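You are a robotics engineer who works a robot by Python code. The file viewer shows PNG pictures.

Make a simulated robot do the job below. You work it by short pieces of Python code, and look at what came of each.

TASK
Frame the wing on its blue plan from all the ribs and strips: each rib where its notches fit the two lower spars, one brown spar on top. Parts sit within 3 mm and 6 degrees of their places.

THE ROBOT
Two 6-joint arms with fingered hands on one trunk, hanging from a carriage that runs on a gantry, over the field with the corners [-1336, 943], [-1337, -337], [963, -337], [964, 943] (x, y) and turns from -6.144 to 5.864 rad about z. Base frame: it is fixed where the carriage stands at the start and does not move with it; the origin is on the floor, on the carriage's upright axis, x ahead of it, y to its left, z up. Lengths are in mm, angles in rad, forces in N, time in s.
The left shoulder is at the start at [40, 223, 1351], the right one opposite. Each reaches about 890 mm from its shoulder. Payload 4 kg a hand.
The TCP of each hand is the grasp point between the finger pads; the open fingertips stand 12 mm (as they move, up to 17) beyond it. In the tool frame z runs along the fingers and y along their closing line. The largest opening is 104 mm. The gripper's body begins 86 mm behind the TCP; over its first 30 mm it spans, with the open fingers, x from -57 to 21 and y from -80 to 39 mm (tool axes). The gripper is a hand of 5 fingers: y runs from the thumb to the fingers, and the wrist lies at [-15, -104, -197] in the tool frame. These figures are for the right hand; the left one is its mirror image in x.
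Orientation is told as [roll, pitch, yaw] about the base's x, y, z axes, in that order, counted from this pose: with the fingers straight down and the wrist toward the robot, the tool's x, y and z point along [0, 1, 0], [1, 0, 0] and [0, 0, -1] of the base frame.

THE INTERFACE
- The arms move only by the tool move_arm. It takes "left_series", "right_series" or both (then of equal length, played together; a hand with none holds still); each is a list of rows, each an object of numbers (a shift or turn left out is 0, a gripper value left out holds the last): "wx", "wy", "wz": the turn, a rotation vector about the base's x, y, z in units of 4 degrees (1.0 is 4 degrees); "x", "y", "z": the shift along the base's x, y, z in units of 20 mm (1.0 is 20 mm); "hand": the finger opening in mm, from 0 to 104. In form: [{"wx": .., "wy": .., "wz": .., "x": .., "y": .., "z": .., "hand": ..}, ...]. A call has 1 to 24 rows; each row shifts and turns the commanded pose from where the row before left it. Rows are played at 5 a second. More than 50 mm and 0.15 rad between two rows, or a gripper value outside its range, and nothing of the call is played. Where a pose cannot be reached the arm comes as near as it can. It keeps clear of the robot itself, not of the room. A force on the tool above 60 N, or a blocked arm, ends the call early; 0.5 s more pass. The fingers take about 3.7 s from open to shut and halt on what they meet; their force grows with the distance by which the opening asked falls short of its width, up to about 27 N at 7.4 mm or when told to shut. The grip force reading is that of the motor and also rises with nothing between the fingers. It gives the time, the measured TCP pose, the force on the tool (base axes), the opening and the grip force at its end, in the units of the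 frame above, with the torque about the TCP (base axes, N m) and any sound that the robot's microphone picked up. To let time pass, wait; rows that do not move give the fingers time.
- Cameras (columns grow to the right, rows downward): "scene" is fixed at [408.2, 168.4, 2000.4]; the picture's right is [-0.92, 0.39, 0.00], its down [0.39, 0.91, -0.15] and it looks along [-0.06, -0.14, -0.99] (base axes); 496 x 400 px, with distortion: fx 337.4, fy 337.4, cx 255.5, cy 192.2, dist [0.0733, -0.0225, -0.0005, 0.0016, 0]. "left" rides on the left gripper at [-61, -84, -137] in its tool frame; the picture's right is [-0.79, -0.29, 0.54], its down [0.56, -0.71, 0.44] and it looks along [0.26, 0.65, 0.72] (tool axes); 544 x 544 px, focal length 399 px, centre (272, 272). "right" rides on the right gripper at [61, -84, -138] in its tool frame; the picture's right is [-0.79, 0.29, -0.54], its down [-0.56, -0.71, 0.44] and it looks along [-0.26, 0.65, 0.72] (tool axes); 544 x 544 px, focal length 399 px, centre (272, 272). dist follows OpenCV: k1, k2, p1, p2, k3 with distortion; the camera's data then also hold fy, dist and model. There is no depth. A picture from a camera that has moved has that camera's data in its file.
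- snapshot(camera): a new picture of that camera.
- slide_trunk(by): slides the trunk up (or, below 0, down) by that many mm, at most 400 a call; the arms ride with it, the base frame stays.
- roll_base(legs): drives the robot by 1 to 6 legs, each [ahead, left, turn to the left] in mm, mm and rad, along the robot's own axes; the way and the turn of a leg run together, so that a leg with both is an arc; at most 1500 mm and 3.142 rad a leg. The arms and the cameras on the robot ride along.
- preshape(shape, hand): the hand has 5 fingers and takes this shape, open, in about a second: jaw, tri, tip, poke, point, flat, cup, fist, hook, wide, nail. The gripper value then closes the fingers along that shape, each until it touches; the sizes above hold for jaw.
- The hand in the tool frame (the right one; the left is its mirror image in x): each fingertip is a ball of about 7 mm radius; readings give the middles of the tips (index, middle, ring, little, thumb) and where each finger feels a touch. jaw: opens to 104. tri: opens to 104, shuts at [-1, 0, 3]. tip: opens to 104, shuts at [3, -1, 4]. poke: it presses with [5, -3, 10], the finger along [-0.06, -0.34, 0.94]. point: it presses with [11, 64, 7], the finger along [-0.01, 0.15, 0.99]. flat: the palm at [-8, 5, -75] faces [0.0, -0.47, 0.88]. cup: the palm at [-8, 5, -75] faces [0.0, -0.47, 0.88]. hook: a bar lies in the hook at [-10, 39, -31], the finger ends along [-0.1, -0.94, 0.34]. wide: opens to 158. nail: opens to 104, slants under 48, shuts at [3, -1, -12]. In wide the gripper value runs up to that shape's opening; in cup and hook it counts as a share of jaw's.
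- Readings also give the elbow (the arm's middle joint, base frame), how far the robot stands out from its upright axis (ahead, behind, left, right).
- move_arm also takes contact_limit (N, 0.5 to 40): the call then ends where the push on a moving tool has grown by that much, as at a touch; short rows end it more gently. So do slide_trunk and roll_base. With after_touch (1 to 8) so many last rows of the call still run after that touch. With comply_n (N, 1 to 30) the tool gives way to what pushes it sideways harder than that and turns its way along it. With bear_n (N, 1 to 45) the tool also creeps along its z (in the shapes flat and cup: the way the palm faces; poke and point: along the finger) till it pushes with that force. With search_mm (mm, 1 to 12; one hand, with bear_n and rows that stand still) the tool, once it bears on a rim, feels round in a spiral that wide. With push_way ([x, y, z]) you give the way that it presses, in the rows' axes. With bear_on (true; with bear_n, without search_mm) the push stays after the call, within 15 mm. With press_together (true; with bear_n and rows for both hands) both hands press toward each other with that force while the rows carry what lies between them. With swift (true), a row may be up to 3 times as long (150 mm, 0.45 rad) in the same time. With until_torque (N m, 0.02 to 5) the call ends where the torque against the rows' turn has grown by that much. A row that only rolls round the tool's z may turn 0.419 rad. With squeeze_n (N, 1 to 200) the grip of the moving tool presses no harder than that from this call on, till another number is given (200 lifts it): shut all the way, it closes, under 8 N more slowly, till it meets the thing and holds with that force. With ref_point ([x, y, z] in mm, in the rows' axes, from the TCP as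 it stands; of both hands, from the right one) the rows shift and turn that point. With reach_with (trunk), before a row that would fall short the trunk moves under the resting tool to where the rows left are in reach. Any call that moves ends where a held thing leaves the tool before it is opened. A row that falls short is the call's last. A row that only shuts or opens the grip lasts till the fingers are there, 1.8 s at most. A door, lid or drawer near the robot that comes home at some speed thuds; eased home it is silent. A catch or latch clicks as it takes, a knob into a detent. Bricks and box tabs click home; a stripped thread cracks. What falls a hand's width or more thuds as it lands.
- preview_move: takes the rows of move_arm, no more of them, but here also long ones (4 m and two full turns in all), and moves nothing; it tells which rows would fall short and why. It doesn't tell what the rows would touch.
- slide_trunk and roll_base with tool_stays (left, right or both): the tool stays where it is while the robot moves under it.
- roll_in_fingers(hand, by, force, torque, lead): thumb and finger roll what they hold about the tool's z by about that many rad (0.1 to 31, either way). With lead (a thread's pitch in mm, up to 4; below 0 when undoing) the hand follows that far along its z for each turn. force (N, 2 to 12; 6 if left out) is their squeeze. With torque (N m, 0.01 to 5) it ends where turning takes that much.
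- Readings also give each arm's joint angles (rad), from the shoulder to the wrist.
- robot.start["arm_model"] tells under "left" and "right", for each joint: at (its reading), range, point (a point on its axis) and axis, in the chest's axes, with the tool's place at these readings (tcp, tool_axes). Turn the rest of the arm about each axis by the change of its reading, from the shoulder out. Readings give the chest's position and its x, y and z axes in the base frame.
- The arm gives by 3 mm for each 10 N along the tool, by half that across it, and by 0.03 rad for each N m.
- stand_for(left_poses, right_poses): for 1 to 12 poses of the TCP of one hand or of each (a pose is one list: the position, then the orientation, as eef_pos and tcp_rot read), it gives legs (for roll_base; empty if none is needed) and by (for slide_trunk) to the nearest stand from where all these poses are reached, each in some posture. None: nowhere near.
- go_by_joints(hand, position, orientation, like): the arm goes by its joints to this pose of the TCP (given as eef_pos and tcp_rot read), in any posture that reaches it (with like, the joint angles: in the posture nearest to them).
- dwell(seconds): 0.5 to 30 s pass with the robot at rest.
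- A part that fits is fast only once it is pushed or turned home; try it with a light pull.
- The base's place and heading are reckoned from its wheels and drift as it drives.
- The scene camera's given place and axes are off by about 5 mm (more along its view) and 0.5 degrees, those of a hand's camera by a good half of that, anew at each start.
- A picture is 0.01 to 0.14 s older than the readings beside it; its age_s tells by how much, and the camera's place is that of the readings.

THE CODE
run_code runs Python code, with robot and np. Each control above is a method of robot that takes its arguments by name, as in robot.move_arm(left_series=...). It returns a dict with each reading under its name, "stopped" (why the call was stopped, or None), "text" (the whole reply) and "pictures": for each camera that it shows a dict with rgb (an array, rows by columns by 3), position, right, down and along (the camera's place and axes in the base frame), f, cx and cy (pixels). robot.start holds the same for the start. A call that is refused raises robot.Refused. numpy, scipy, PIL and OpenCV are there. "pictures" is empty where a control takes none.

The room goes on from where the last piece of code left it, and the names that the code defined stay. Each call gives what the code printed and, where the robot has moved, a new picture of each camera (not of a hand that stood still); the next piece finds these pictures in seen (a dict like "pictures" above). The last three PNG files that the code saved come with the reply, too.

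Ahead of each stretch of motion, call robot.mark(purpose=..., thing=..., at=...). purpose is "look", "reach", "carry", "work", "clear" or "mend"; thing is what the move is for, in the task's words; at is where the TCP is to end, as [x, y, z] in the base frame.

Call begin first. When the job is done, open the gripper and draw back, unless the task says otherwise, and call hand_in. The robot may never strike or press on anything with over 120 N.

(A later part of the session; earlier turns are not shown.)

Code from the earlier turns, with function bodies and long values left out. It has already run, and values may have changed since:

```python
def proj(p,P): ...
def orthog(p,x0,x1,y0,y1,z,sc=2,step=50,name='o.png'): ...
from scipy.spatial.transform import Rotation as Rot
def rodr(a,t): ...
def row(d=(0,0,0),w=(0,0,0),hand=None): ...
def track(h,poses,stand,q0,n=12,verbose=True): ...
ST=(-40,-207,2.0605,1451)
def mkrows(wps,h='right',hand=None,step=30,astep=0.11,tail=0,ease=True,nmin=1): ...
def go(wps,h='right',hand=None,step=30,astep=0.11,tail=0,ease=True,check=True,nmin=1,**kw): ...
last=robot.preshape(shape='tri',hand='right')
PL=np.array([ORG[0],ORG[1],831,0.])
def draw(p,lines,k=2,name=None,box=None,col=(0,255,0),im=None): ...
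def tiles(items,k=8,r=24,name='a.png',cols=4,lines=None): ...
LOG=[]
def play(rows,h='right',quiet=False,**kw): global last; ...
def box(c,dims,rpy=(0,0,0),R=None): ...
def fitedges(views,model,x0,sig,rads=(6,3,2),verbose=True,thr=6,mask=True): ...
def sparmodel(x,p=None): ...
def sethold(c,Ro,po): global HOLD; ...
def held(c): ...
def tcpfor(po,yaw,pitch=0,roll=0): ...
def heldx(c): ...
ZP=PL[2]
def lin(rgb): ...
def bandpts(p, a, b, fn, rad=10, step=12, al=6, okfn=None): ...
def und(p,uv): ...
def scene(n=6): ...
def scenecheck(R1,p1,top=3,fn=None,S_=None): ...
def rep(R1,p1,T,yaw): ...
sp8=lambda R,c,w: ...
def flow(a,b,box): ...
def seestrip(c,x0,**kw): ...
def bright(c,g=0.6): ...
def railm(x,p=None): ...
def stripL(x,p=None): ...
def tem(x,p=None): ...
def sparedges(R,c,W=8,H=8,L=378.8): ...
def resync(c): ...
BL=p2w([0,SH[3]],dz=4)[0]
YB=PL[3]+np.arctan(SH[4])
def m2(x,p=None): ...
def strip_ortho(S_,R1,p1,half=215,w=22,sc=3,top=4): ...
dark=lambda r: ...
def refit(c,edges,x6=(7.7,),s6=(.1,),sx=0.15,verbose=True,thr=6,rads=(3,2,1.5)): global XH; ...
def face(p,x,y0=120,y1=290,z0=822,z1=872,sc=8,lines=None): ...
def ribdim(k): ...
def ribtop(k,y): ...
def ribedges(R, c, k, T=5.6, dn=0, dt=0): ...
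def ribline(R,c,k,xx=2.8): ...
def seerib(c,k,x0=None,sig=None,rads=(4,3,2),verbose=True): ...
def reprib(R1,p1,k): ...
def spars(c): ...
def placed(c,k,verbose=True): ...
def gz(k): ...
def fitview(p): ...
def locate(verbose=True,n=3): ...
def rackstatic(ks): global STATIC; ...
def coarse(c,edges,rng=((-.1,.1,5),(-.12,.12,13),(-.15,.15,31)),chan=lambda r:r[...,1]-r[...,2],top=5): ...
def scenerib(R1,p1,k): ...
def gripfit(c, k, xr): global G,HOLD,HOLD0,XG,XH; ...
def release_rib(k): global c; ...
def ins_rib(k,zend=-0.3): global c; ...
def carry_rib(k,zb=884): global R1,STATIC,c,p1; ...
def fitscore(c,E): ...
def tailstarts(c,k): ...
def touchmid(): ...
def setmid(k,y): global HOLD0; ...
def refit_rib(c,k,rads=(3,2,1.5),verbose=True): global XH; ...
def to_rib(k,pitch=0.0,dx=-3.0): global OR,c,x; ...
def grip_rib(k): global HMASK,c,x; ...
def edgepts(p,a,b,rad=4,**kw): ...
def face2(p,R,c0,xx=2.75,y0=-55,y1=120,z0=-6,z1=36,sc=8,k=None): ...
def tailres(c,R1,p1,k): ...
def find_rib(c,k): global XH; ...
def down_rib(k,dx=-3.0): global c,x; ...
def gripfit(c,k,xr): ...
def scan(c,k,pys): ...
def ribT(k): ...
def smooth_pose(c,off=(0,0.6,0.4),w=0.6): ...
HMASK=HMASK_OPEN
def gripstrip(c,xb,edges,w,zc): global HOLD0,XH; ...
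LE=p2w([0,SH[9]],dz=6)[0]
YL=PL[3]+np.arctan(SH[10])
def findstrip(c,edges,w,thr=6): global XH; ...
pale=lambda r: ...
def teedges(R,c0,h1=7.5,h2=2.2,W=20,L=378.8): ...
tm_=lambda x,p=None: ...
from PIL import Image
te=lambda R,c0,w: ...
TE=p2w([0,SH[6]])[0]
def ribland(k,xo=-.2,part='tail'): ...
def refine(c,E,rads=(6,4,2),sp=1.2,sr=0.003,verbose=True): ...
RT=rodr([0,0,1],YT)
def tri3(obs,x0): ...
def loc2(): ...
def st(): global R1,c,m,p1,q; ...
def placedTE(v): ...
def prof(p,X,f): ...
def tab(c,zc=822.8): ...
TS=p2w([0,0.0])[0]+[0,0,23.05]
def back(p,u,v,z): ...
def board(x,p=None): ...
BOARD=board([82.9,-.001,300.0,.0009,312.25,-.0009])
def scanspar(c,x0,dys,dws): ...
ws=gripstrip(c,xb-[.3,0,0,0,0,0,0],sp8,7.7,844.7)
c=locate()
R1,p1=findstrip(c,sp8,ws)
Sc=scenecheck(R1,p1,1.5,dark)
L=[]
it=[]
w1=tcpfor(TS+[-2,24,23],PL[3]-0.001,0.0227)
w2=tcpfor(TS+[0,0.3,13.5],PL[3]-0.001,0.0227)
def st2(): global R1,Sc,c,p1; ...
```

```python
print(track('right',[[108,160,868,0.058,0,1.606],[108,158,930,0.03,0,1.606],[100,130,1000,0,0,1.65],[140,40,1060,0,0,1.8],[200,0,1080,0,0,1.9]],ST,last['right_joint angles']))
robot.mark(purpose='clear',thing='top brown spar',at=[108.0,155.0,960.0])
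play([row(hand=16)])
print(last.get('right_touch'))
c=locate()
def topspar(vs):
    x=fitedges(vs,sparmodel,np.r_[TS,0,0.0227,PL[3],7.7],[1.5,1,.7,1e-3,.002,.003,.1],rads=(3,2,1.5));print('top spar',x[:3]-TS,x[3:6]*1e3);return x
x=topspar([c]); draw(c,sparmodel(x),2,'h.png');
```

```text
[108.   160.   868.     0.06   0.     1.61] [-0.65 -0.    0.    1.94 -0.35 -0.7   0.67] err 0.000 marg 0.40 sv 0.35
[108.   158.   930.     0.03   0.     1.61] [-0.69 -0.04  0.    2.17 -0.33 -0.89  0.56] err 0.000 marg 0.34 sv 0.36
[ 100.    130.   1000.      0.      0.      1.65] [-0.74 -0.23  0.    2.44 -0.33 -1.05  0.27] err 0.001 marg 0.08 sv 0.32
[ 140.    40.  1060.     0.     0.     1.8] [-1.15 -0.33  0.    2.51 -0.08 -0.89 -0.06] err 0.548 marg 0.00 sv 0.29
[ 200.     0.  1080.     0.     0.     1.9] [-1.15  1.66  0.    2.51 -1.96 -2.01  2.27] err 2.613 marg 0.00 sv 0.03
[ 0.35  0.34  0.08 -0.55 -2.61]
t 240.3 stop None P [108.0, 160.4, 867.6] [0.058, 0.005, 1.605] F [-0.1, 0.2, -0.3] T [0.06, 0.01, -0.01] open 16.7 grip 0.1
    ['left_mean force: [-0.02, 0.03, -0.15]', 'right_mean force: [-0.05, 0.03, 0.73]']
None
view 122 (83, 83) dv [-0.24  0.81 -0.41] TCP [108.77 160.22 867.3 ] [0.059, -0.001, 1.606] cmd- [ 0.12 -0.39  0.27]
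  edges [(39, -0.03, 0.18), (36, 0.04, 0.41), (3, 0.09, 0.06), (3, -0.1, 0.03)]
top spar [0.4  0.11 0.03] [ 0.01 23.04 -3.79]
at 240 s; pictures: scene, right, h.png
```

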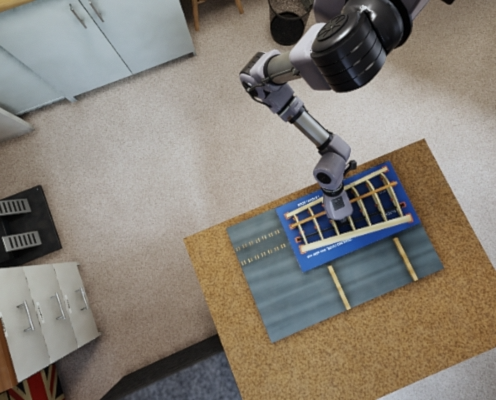

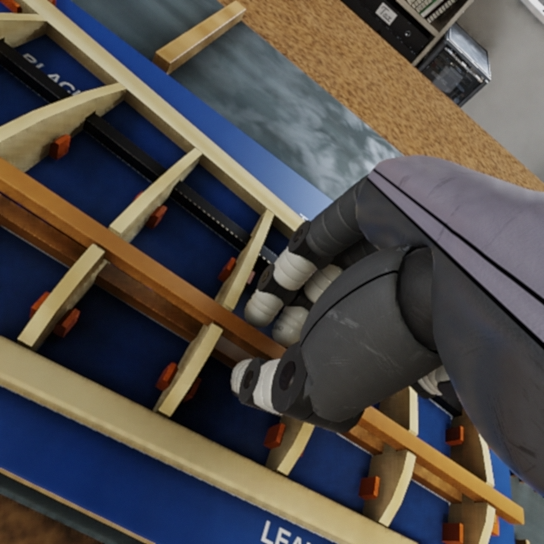

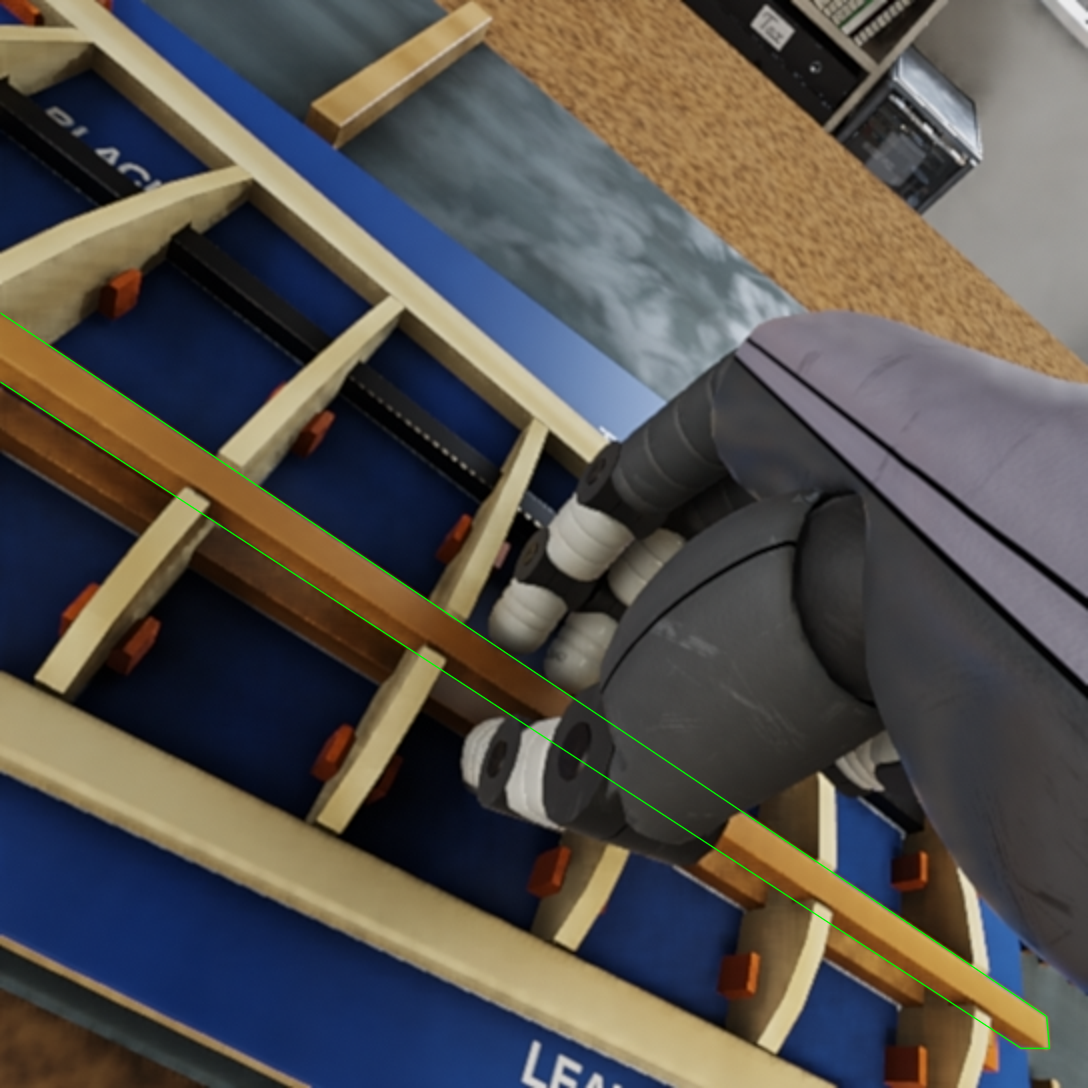

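```python
wp=[[108.8,160.3,890,0.058,0,1.606],[100,175,1020,0,0,1.6]]
print(track('right',[[108,160,868,0.058,0,1.606]]+wp,ST,last['right_joint angles']))
robot.mark(purpose='clear',thing='top brown spar',at=[100.0,175.0,1020.0])
rows=mkrows(wp,step=22,tail=2)
for r_ in rows[2:]: r_['hand']=60.0
print(robot.preview_move(right_series=rows)['text'].split('\n')[0])
play(rows)
c=locate()
Image.fromarray(c['rgb']).resize((1360,1360),Image.LANCZOS).save('h.png')
Sc=scene(10); orthog(Sc,-140,310,70,320,ZP+10,3,50,'o.png');
```

```text
[108.   160.   868.     0.06   0.     1.61] [-0.65 -0.    0.    1.94 -0.35 -0.7   0.67] err 0.000 marg 0.40 sv 0.35
[108.8  160.3  890.     0.06   0.     1.61] [-0.67 -0.    0.    2.02 -0.33 -0.77  0.64] err 0.000 marg 0.40 sv 0.35
[ 100.   175.  1020.     0.     0.     1.6] [-0.59 -0.1   0.    2.43 -0.33 -1.24  0.39] err 0.000 marg 0.08 sv 0.31
[0.35 0.35 0.08]
every row is in reach
t 242.5 stop None P [98.1, 175.2, 1020.8] [-0.001, 0.0, 1.605] F [-0.2, 0.1, 0.0] T [0.02, 0.03, 0.0] open 57.6 grip 0.0
    ['left_mean force: [0.32, 0.0, 0.03]', 'right_mean force: [0.14, -0.48, 0.08]']
view 123 (85, 89) dv [-0.78  0.58  0.6 ] TCP [  99.21  175.54 1020.07] [0.001, -0.001, 1.605] cmd- [ 0.91 -0.93  0.2 ]
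at 242 s; pictures: scene, right, h.png, o.png
```

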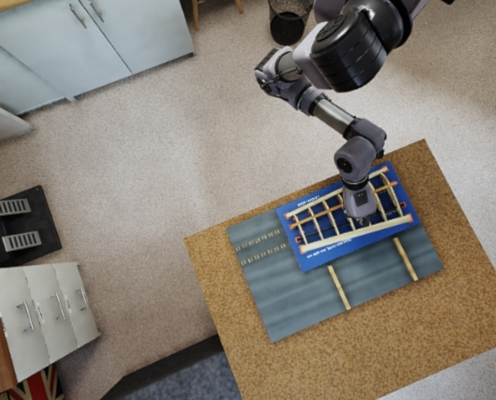

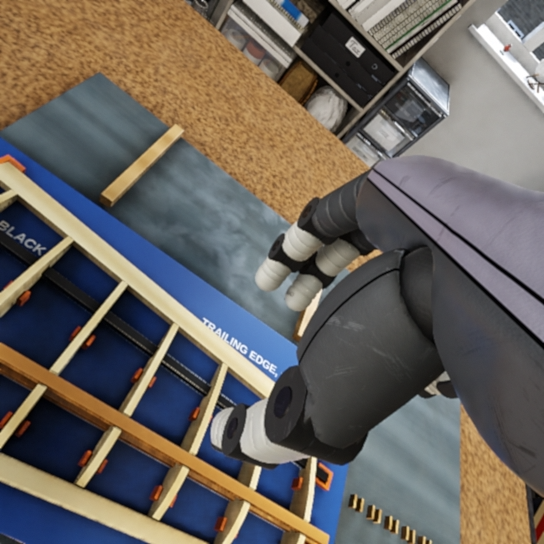

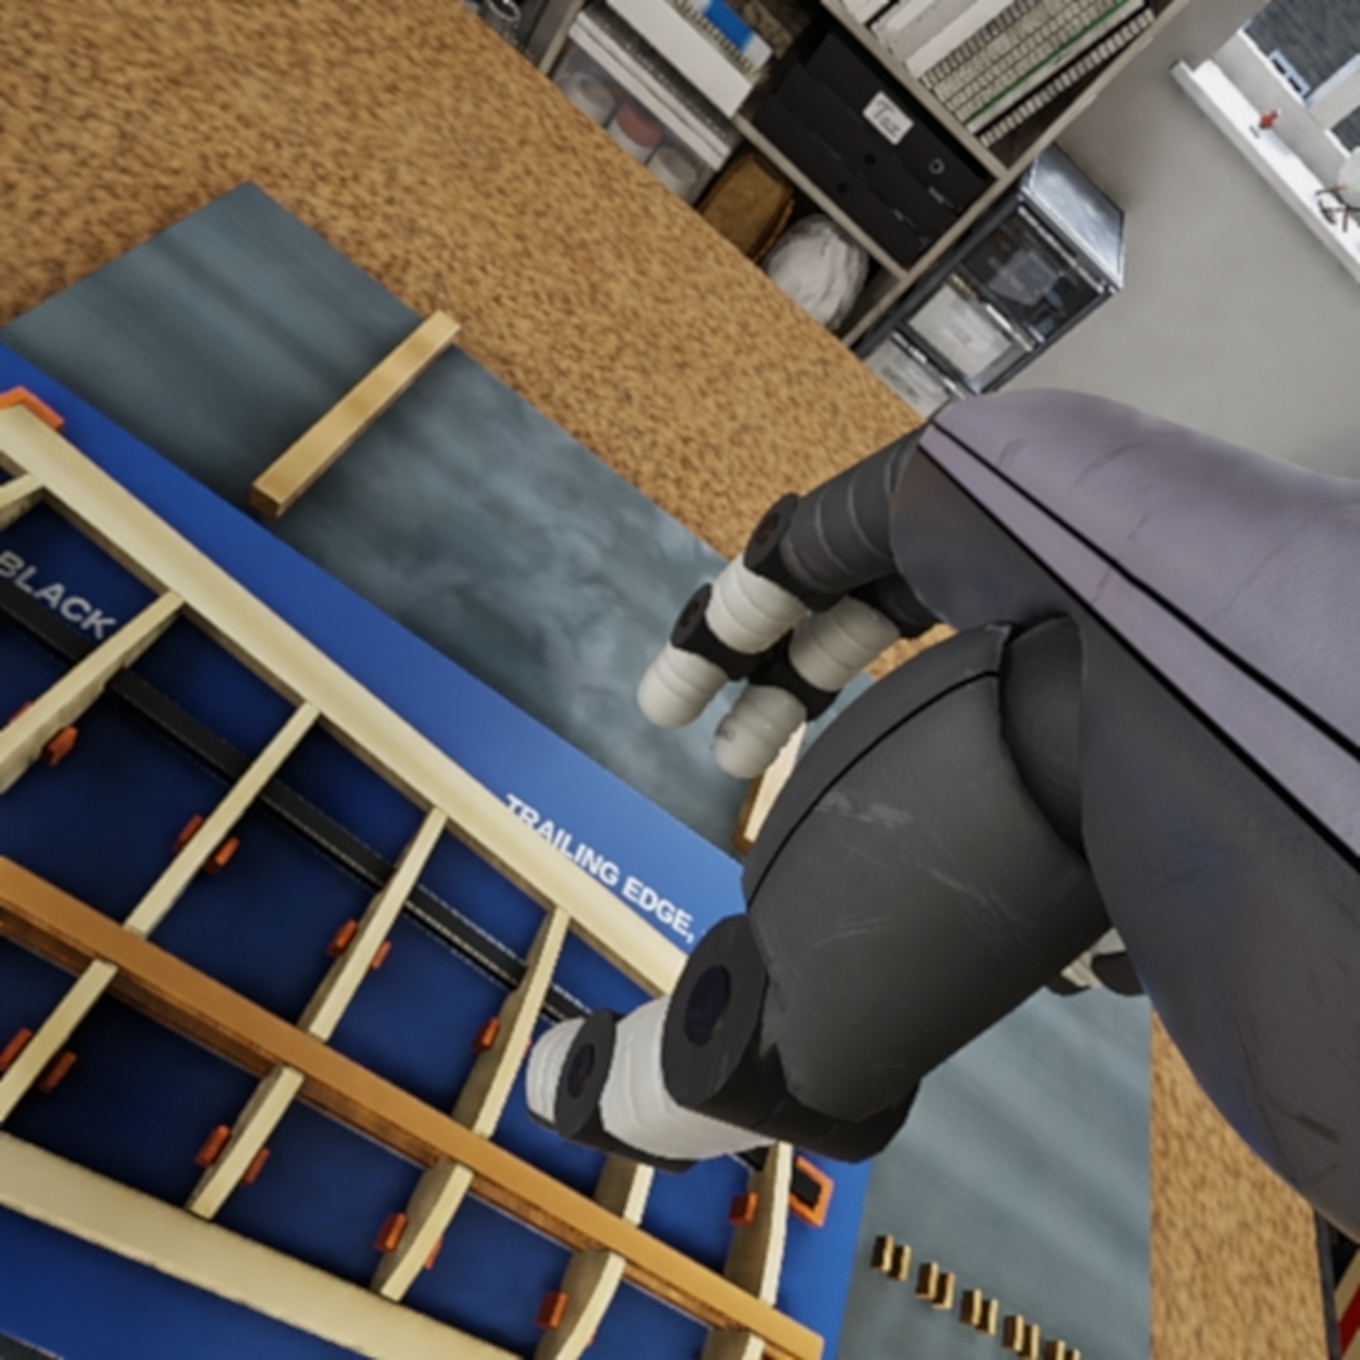

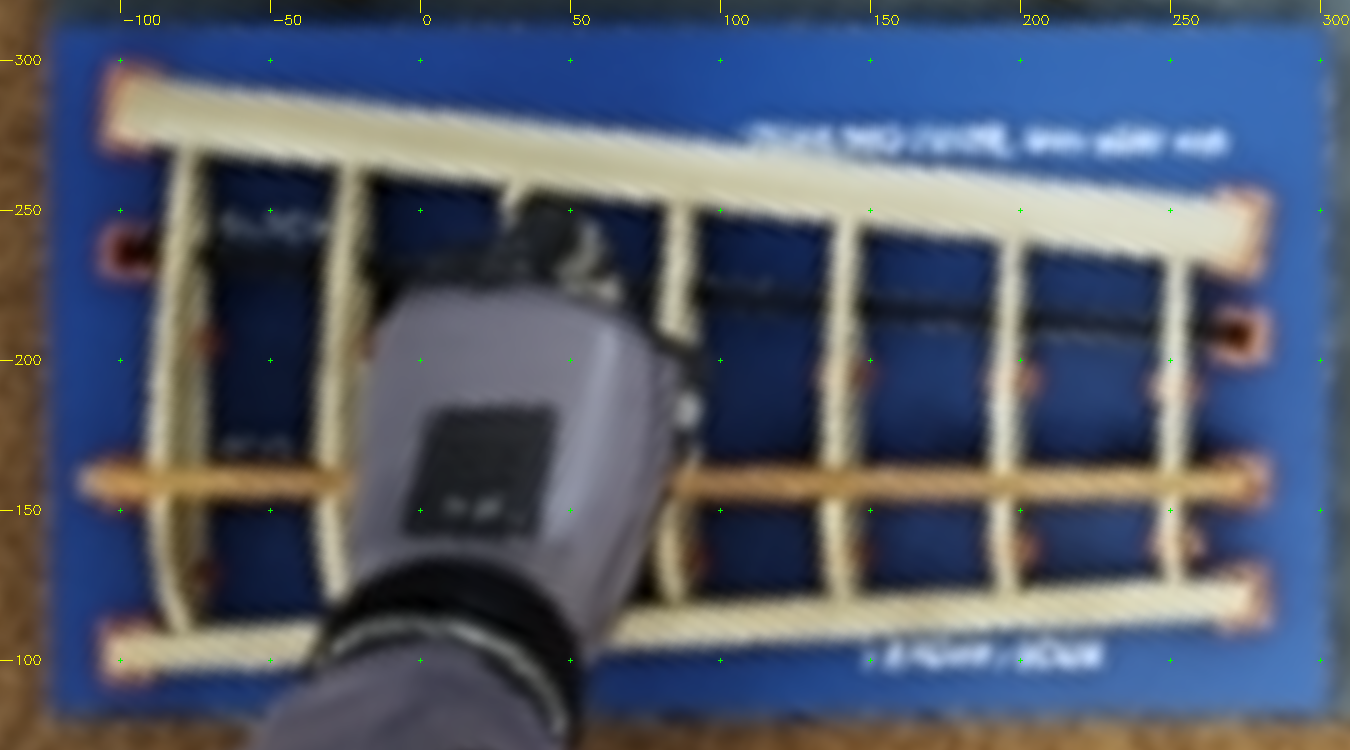

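```python
V=[LOG[122],LOG[123]]
x=topspar(V)
print('TE'); placedTE([LOG[120],LOG[123],LOG[115]])
for k in range(-3,4): placed([LOG[120]]+V,k)
for v in V: spars(v)
print('scene: top spar, TE, LE')
scenecheck(Rot.from_euler('xyz',[0,.0227,PL[3]]).as_matrix(),TS,2,dark,Sc); scenecheck(RT,TE,5.8,pale,Sc); scenecheck(rodr([0,0,1],YL),LE,3,pale,Sc)
Ls=box(TS,[378.8,8,8],[0,.0227,PL[3]])
uv=proj(Sc,np.array([TS+[-185,0,4],TS+[185,0,-4]]))
tiles([(Sc,*u) for u in uv],k=22,r=12,name='a.png',cols=2,lines=Ls)
draw(c,sparmodel(np.r_[TS,0,.0227,PL[3],7.8])+te(RT,TE,20),4,'h.png',box=(0,140,360,544))
Image.fromarray(Sc['rgb']).crop((170,120,496,400)).resize((1304,1120),Image.LANCZOS).save('s.png')
```

```text
edges [(39, 0.04, 0.16), (36, -0.01, 0.39), (3, 0.22, 0.06), (3, -0.01, 0.05)]
  edges [(56, -0.12, 0.16), (33, 0.14, 0.47), (2, -1.21, 0.01)]
top spar [ 2.66  1.03 -1.48] [-0.12 23.66 -3.34]
TE
  edges [(41, 0.02, 0.11), (39, 0.06, 0.41), (3, -0.16, 0.32), (41, 0.13, 0.16)]
  edges [(47, -0.45, 0.17), (46, 0.02, 0.17), (48, 0.02, 0.25)]
  edges [(41, -0.24, 0.16), (28, 0.38, 0.34), (29, 0.04, 0.16)]
[-0.68 -0.42 -0.27] [12.21  2.95  1.42]
  placed -3 [-0.01  0.15  0.52] [ 3.43 -0.94 -0.81]
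  placed -2 [-0.02  0.08  0.45] [7.69 2.16 1.32]
  placed -1 [-0.33 -0.25  0.47] [ 8.48 -7.61  0.33]
  placed 0 [-0.26  0.36 -0.85] [ 8.92 -6.7   0.32]
  placed 1 [-0.12  0.3  -0.78] [ 5.09 -7.11 -2.88]
  placed 2 [-0.33 -0.19  0.01] [15.21 -7.68 -6.09]
  placed 3 [-0.56 -0.31  0.25] [  9.14 -14.63   1.94]
  spars dy [ 0.11 -0.47]
  spars dy [-1.86  0.33]
scene: top spar, TE, LE
  scene: dyaw 0.1 mrad, dy -0.15 12 sd 0.13
  scene: dyaw -0.1 mrad, dy -0.29 17 sd 0.14
  scene: dyaw 0.7 mrad, dy -0.81 11 sd 0.19
at 242 s; pictures: a.png, h.png, s.png
```

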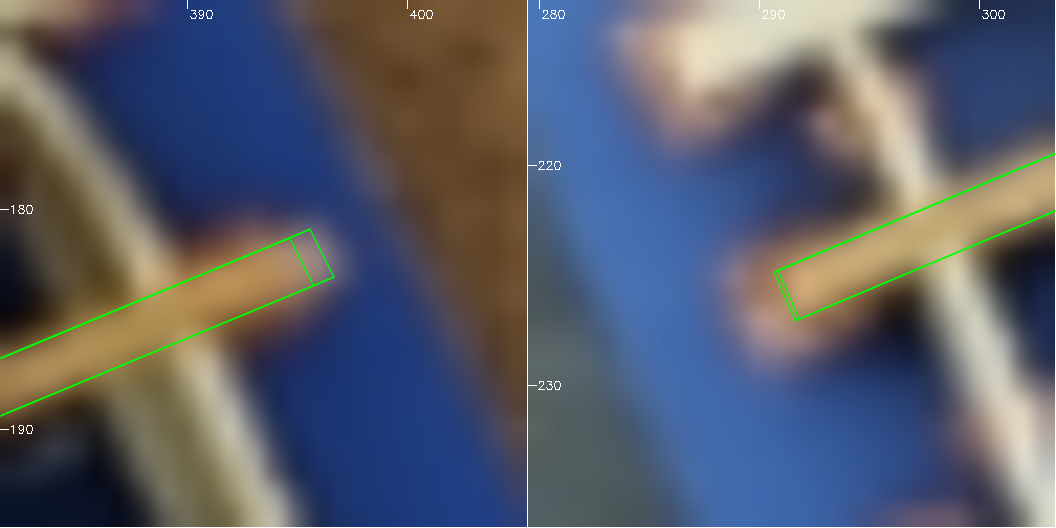

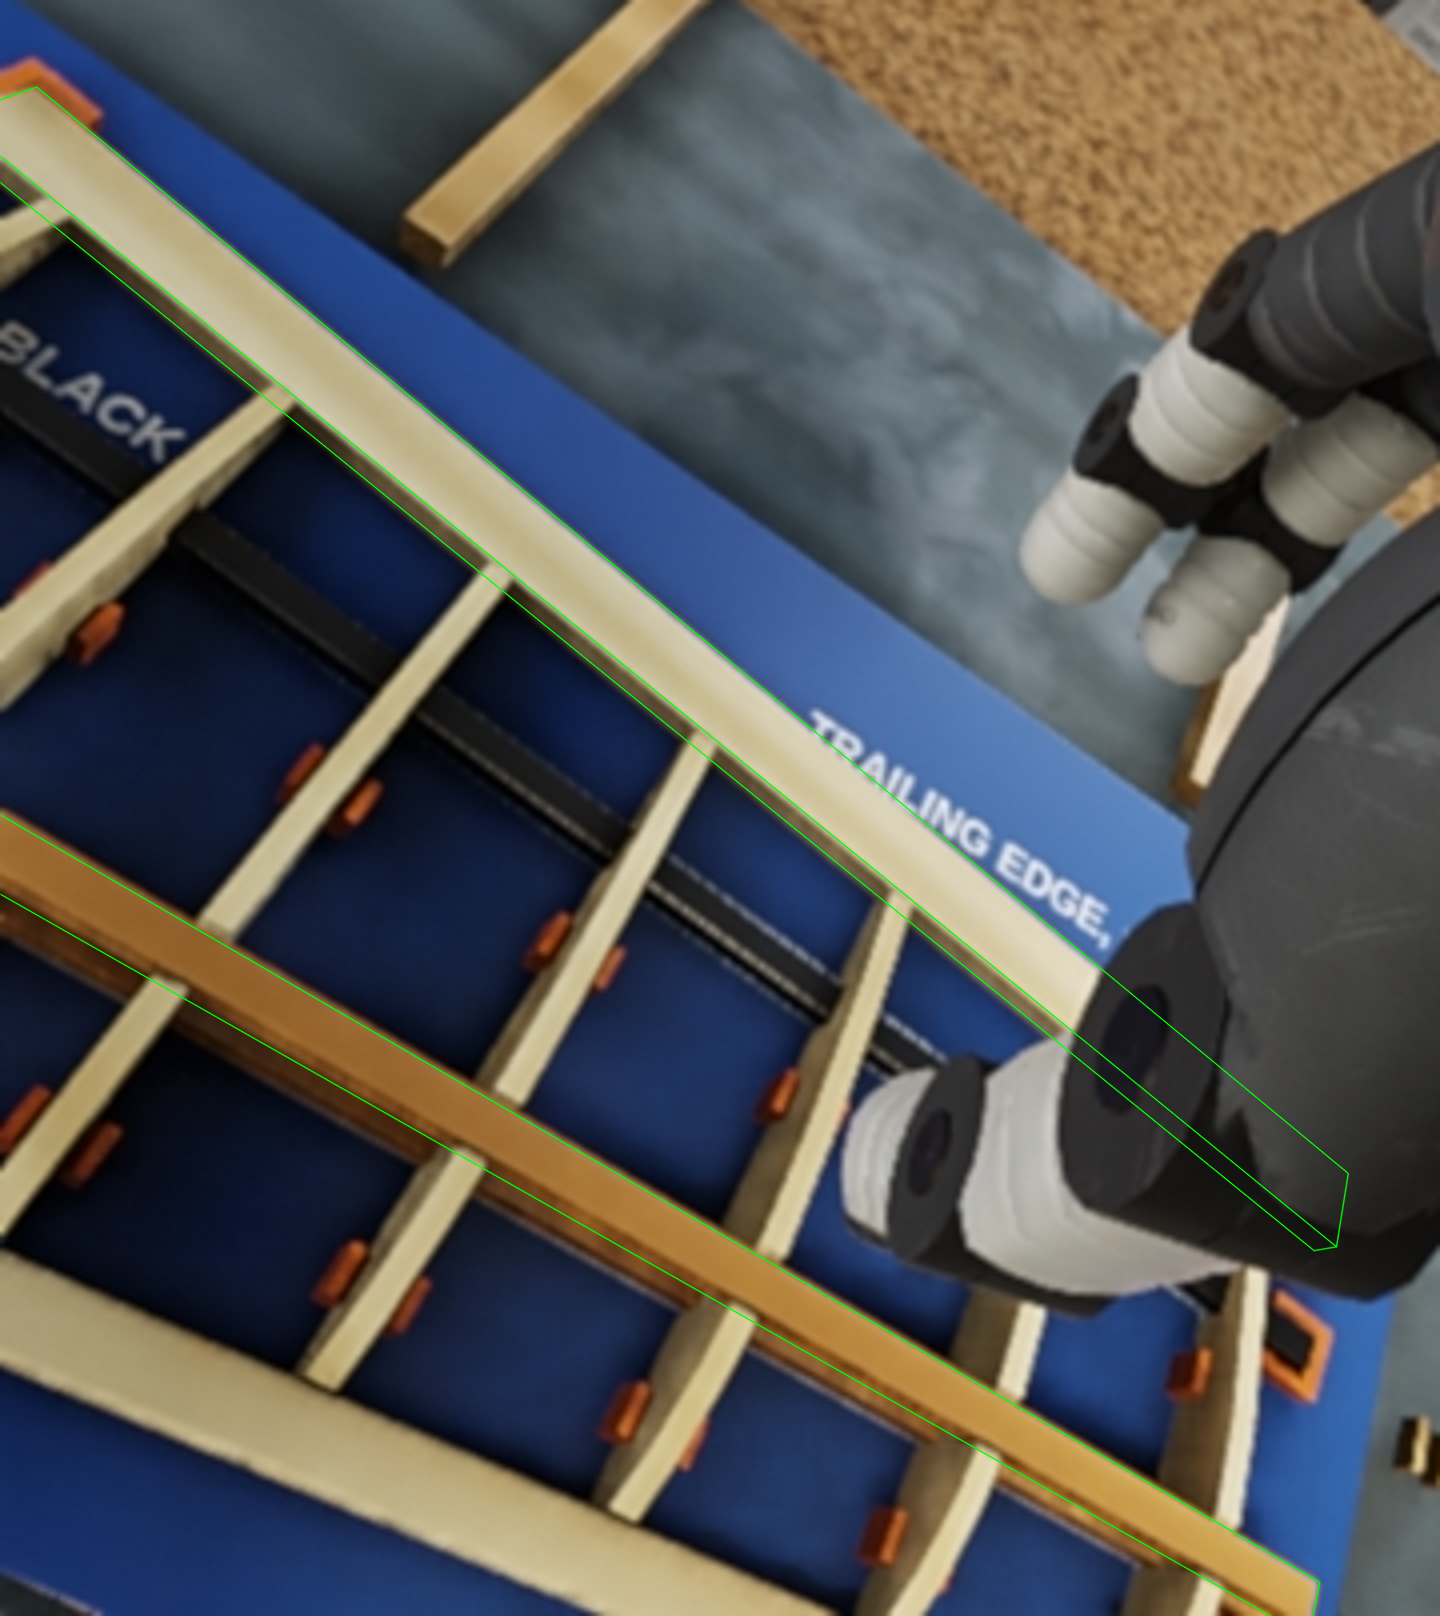

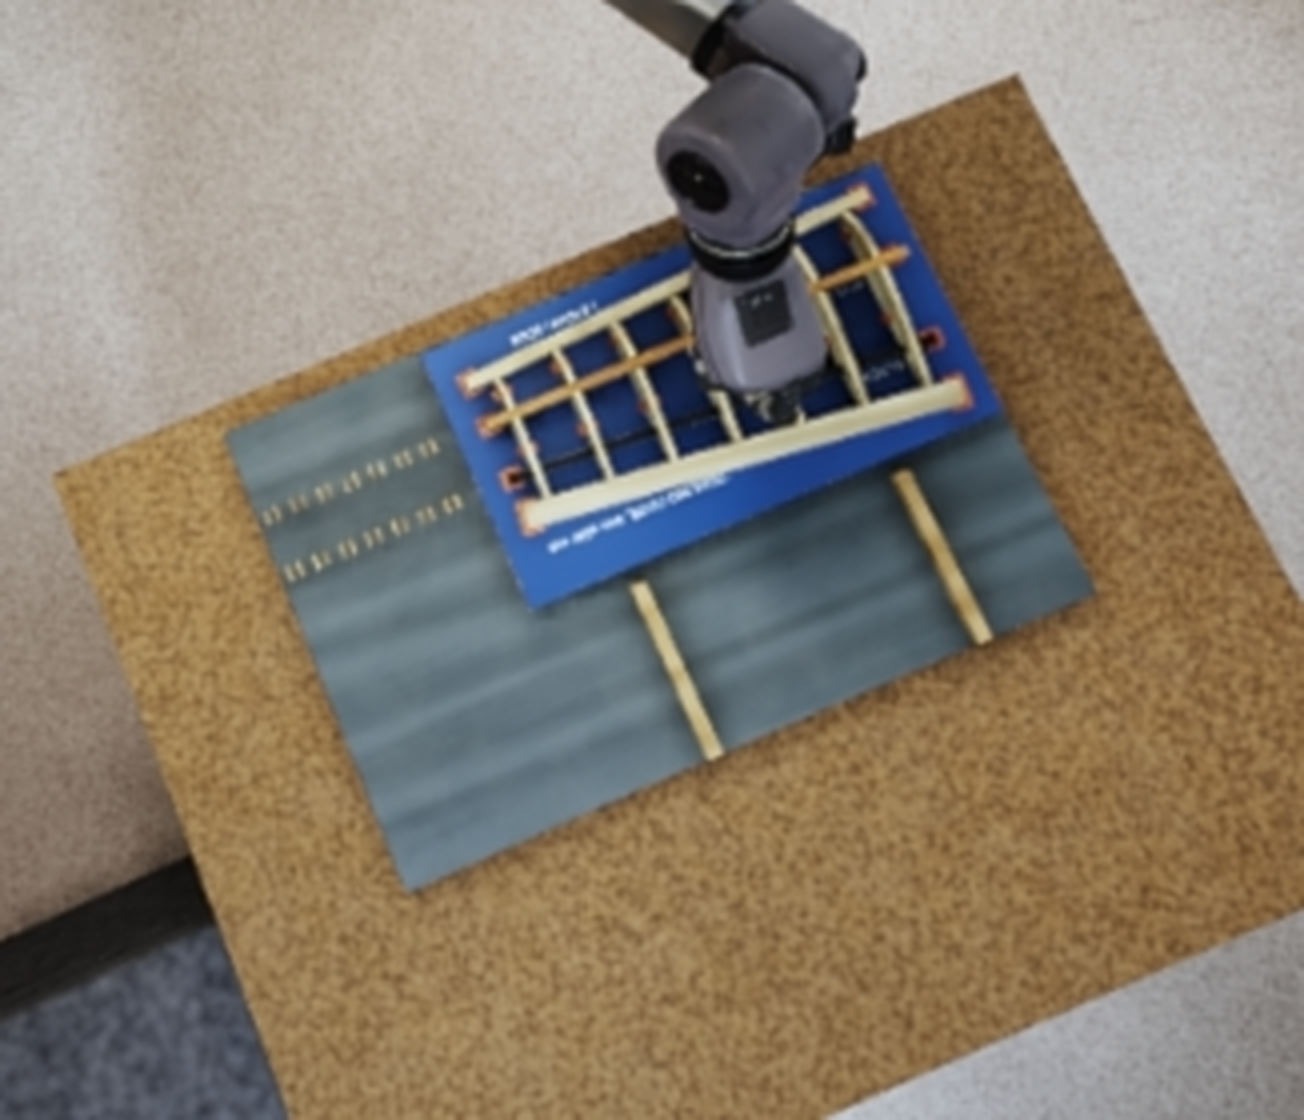

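```python
RS=Rot.from_euler('xyz',[0,.0227,PL[3]]).as_matrix()
def endpos(p,f,Xc,d,rng=8,half=1.5):
    s=np.arange(-rng,rng+.01,.25);n=np.cross([0,0,1],d)
    pr=prof(p,Xc+s[:,None,None]*d+np.linspace(-half,half,5)[None,:,None]*n,f).mean(1)
    w=(pr-pr[-3:].mean())/(pr[:3].mean()-pr[-3:].mean());return round(float(-rng+np.trapezoid(w,s)),2),w[::4].round(2)
f=lin(c['rgb'])[...,0]
print('hand cam, tip end', endpos(c,f,TS+RS@[189.4,1.8,4],RS[:,0],4,0.8))
uv=proj(c,np.array([TS+RS@[189.4,0,4],BL+rodr([0,0,1],YB)@[189.4,0,4],ribT(3)+[0,10,22]]))
tiles([(c,*u) for u in uv],k=14,r=16,name='a.png',cols=3,lines=[Ls[i] for i in range(12)]+box(BL,[378.8,8,8],[0,0,YB])+L)
Sc=scene(20);f=lin(Sc['rgb'])@[.3,.6,.1]
print('scene, root end (+ = rootward)',endpos(Sc,f,TS+RS@[-189.4,0,4],-RS[:,0],7))
f=lin(Sc['rgb'])@[0,1,0]
print('scene, tip end',endpos(Sc,f,TS+RS@[189.4,0,0],RS[:,0],6))
```

```text
hand cam, tip end (-0.33, array([ 1.  ,  1.  ,  0.98,  0.79,  0.33,  0.07,  0.01, -0.  ,  0.  ]))
scene, root end (+ = rootward) (0.61, array([ 1.  ,  0.99,  0.98,  0.95,  0.9 ,  0.82,  0.74,  0.62,  0.46,
        0.31,  0.18,  0.1 ,  0.05,  0.01, -0.  ]))
scene, tip end (-0.14, array([ 1.  ,  1.  ,  1.02,  1.03,  0.87,  0.59,  0.34,  0.17,  0.12,
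        0.08,  0.07,  0.06, -0.03]))
at 242 s; pictures: a.png
```

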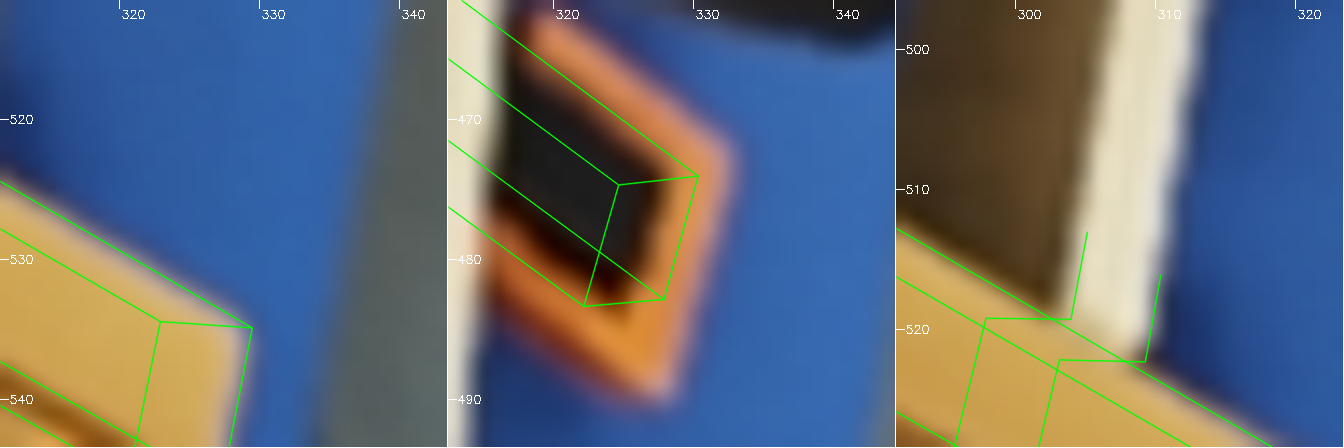

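Request:
hand_in()

```text
Handed in.
```

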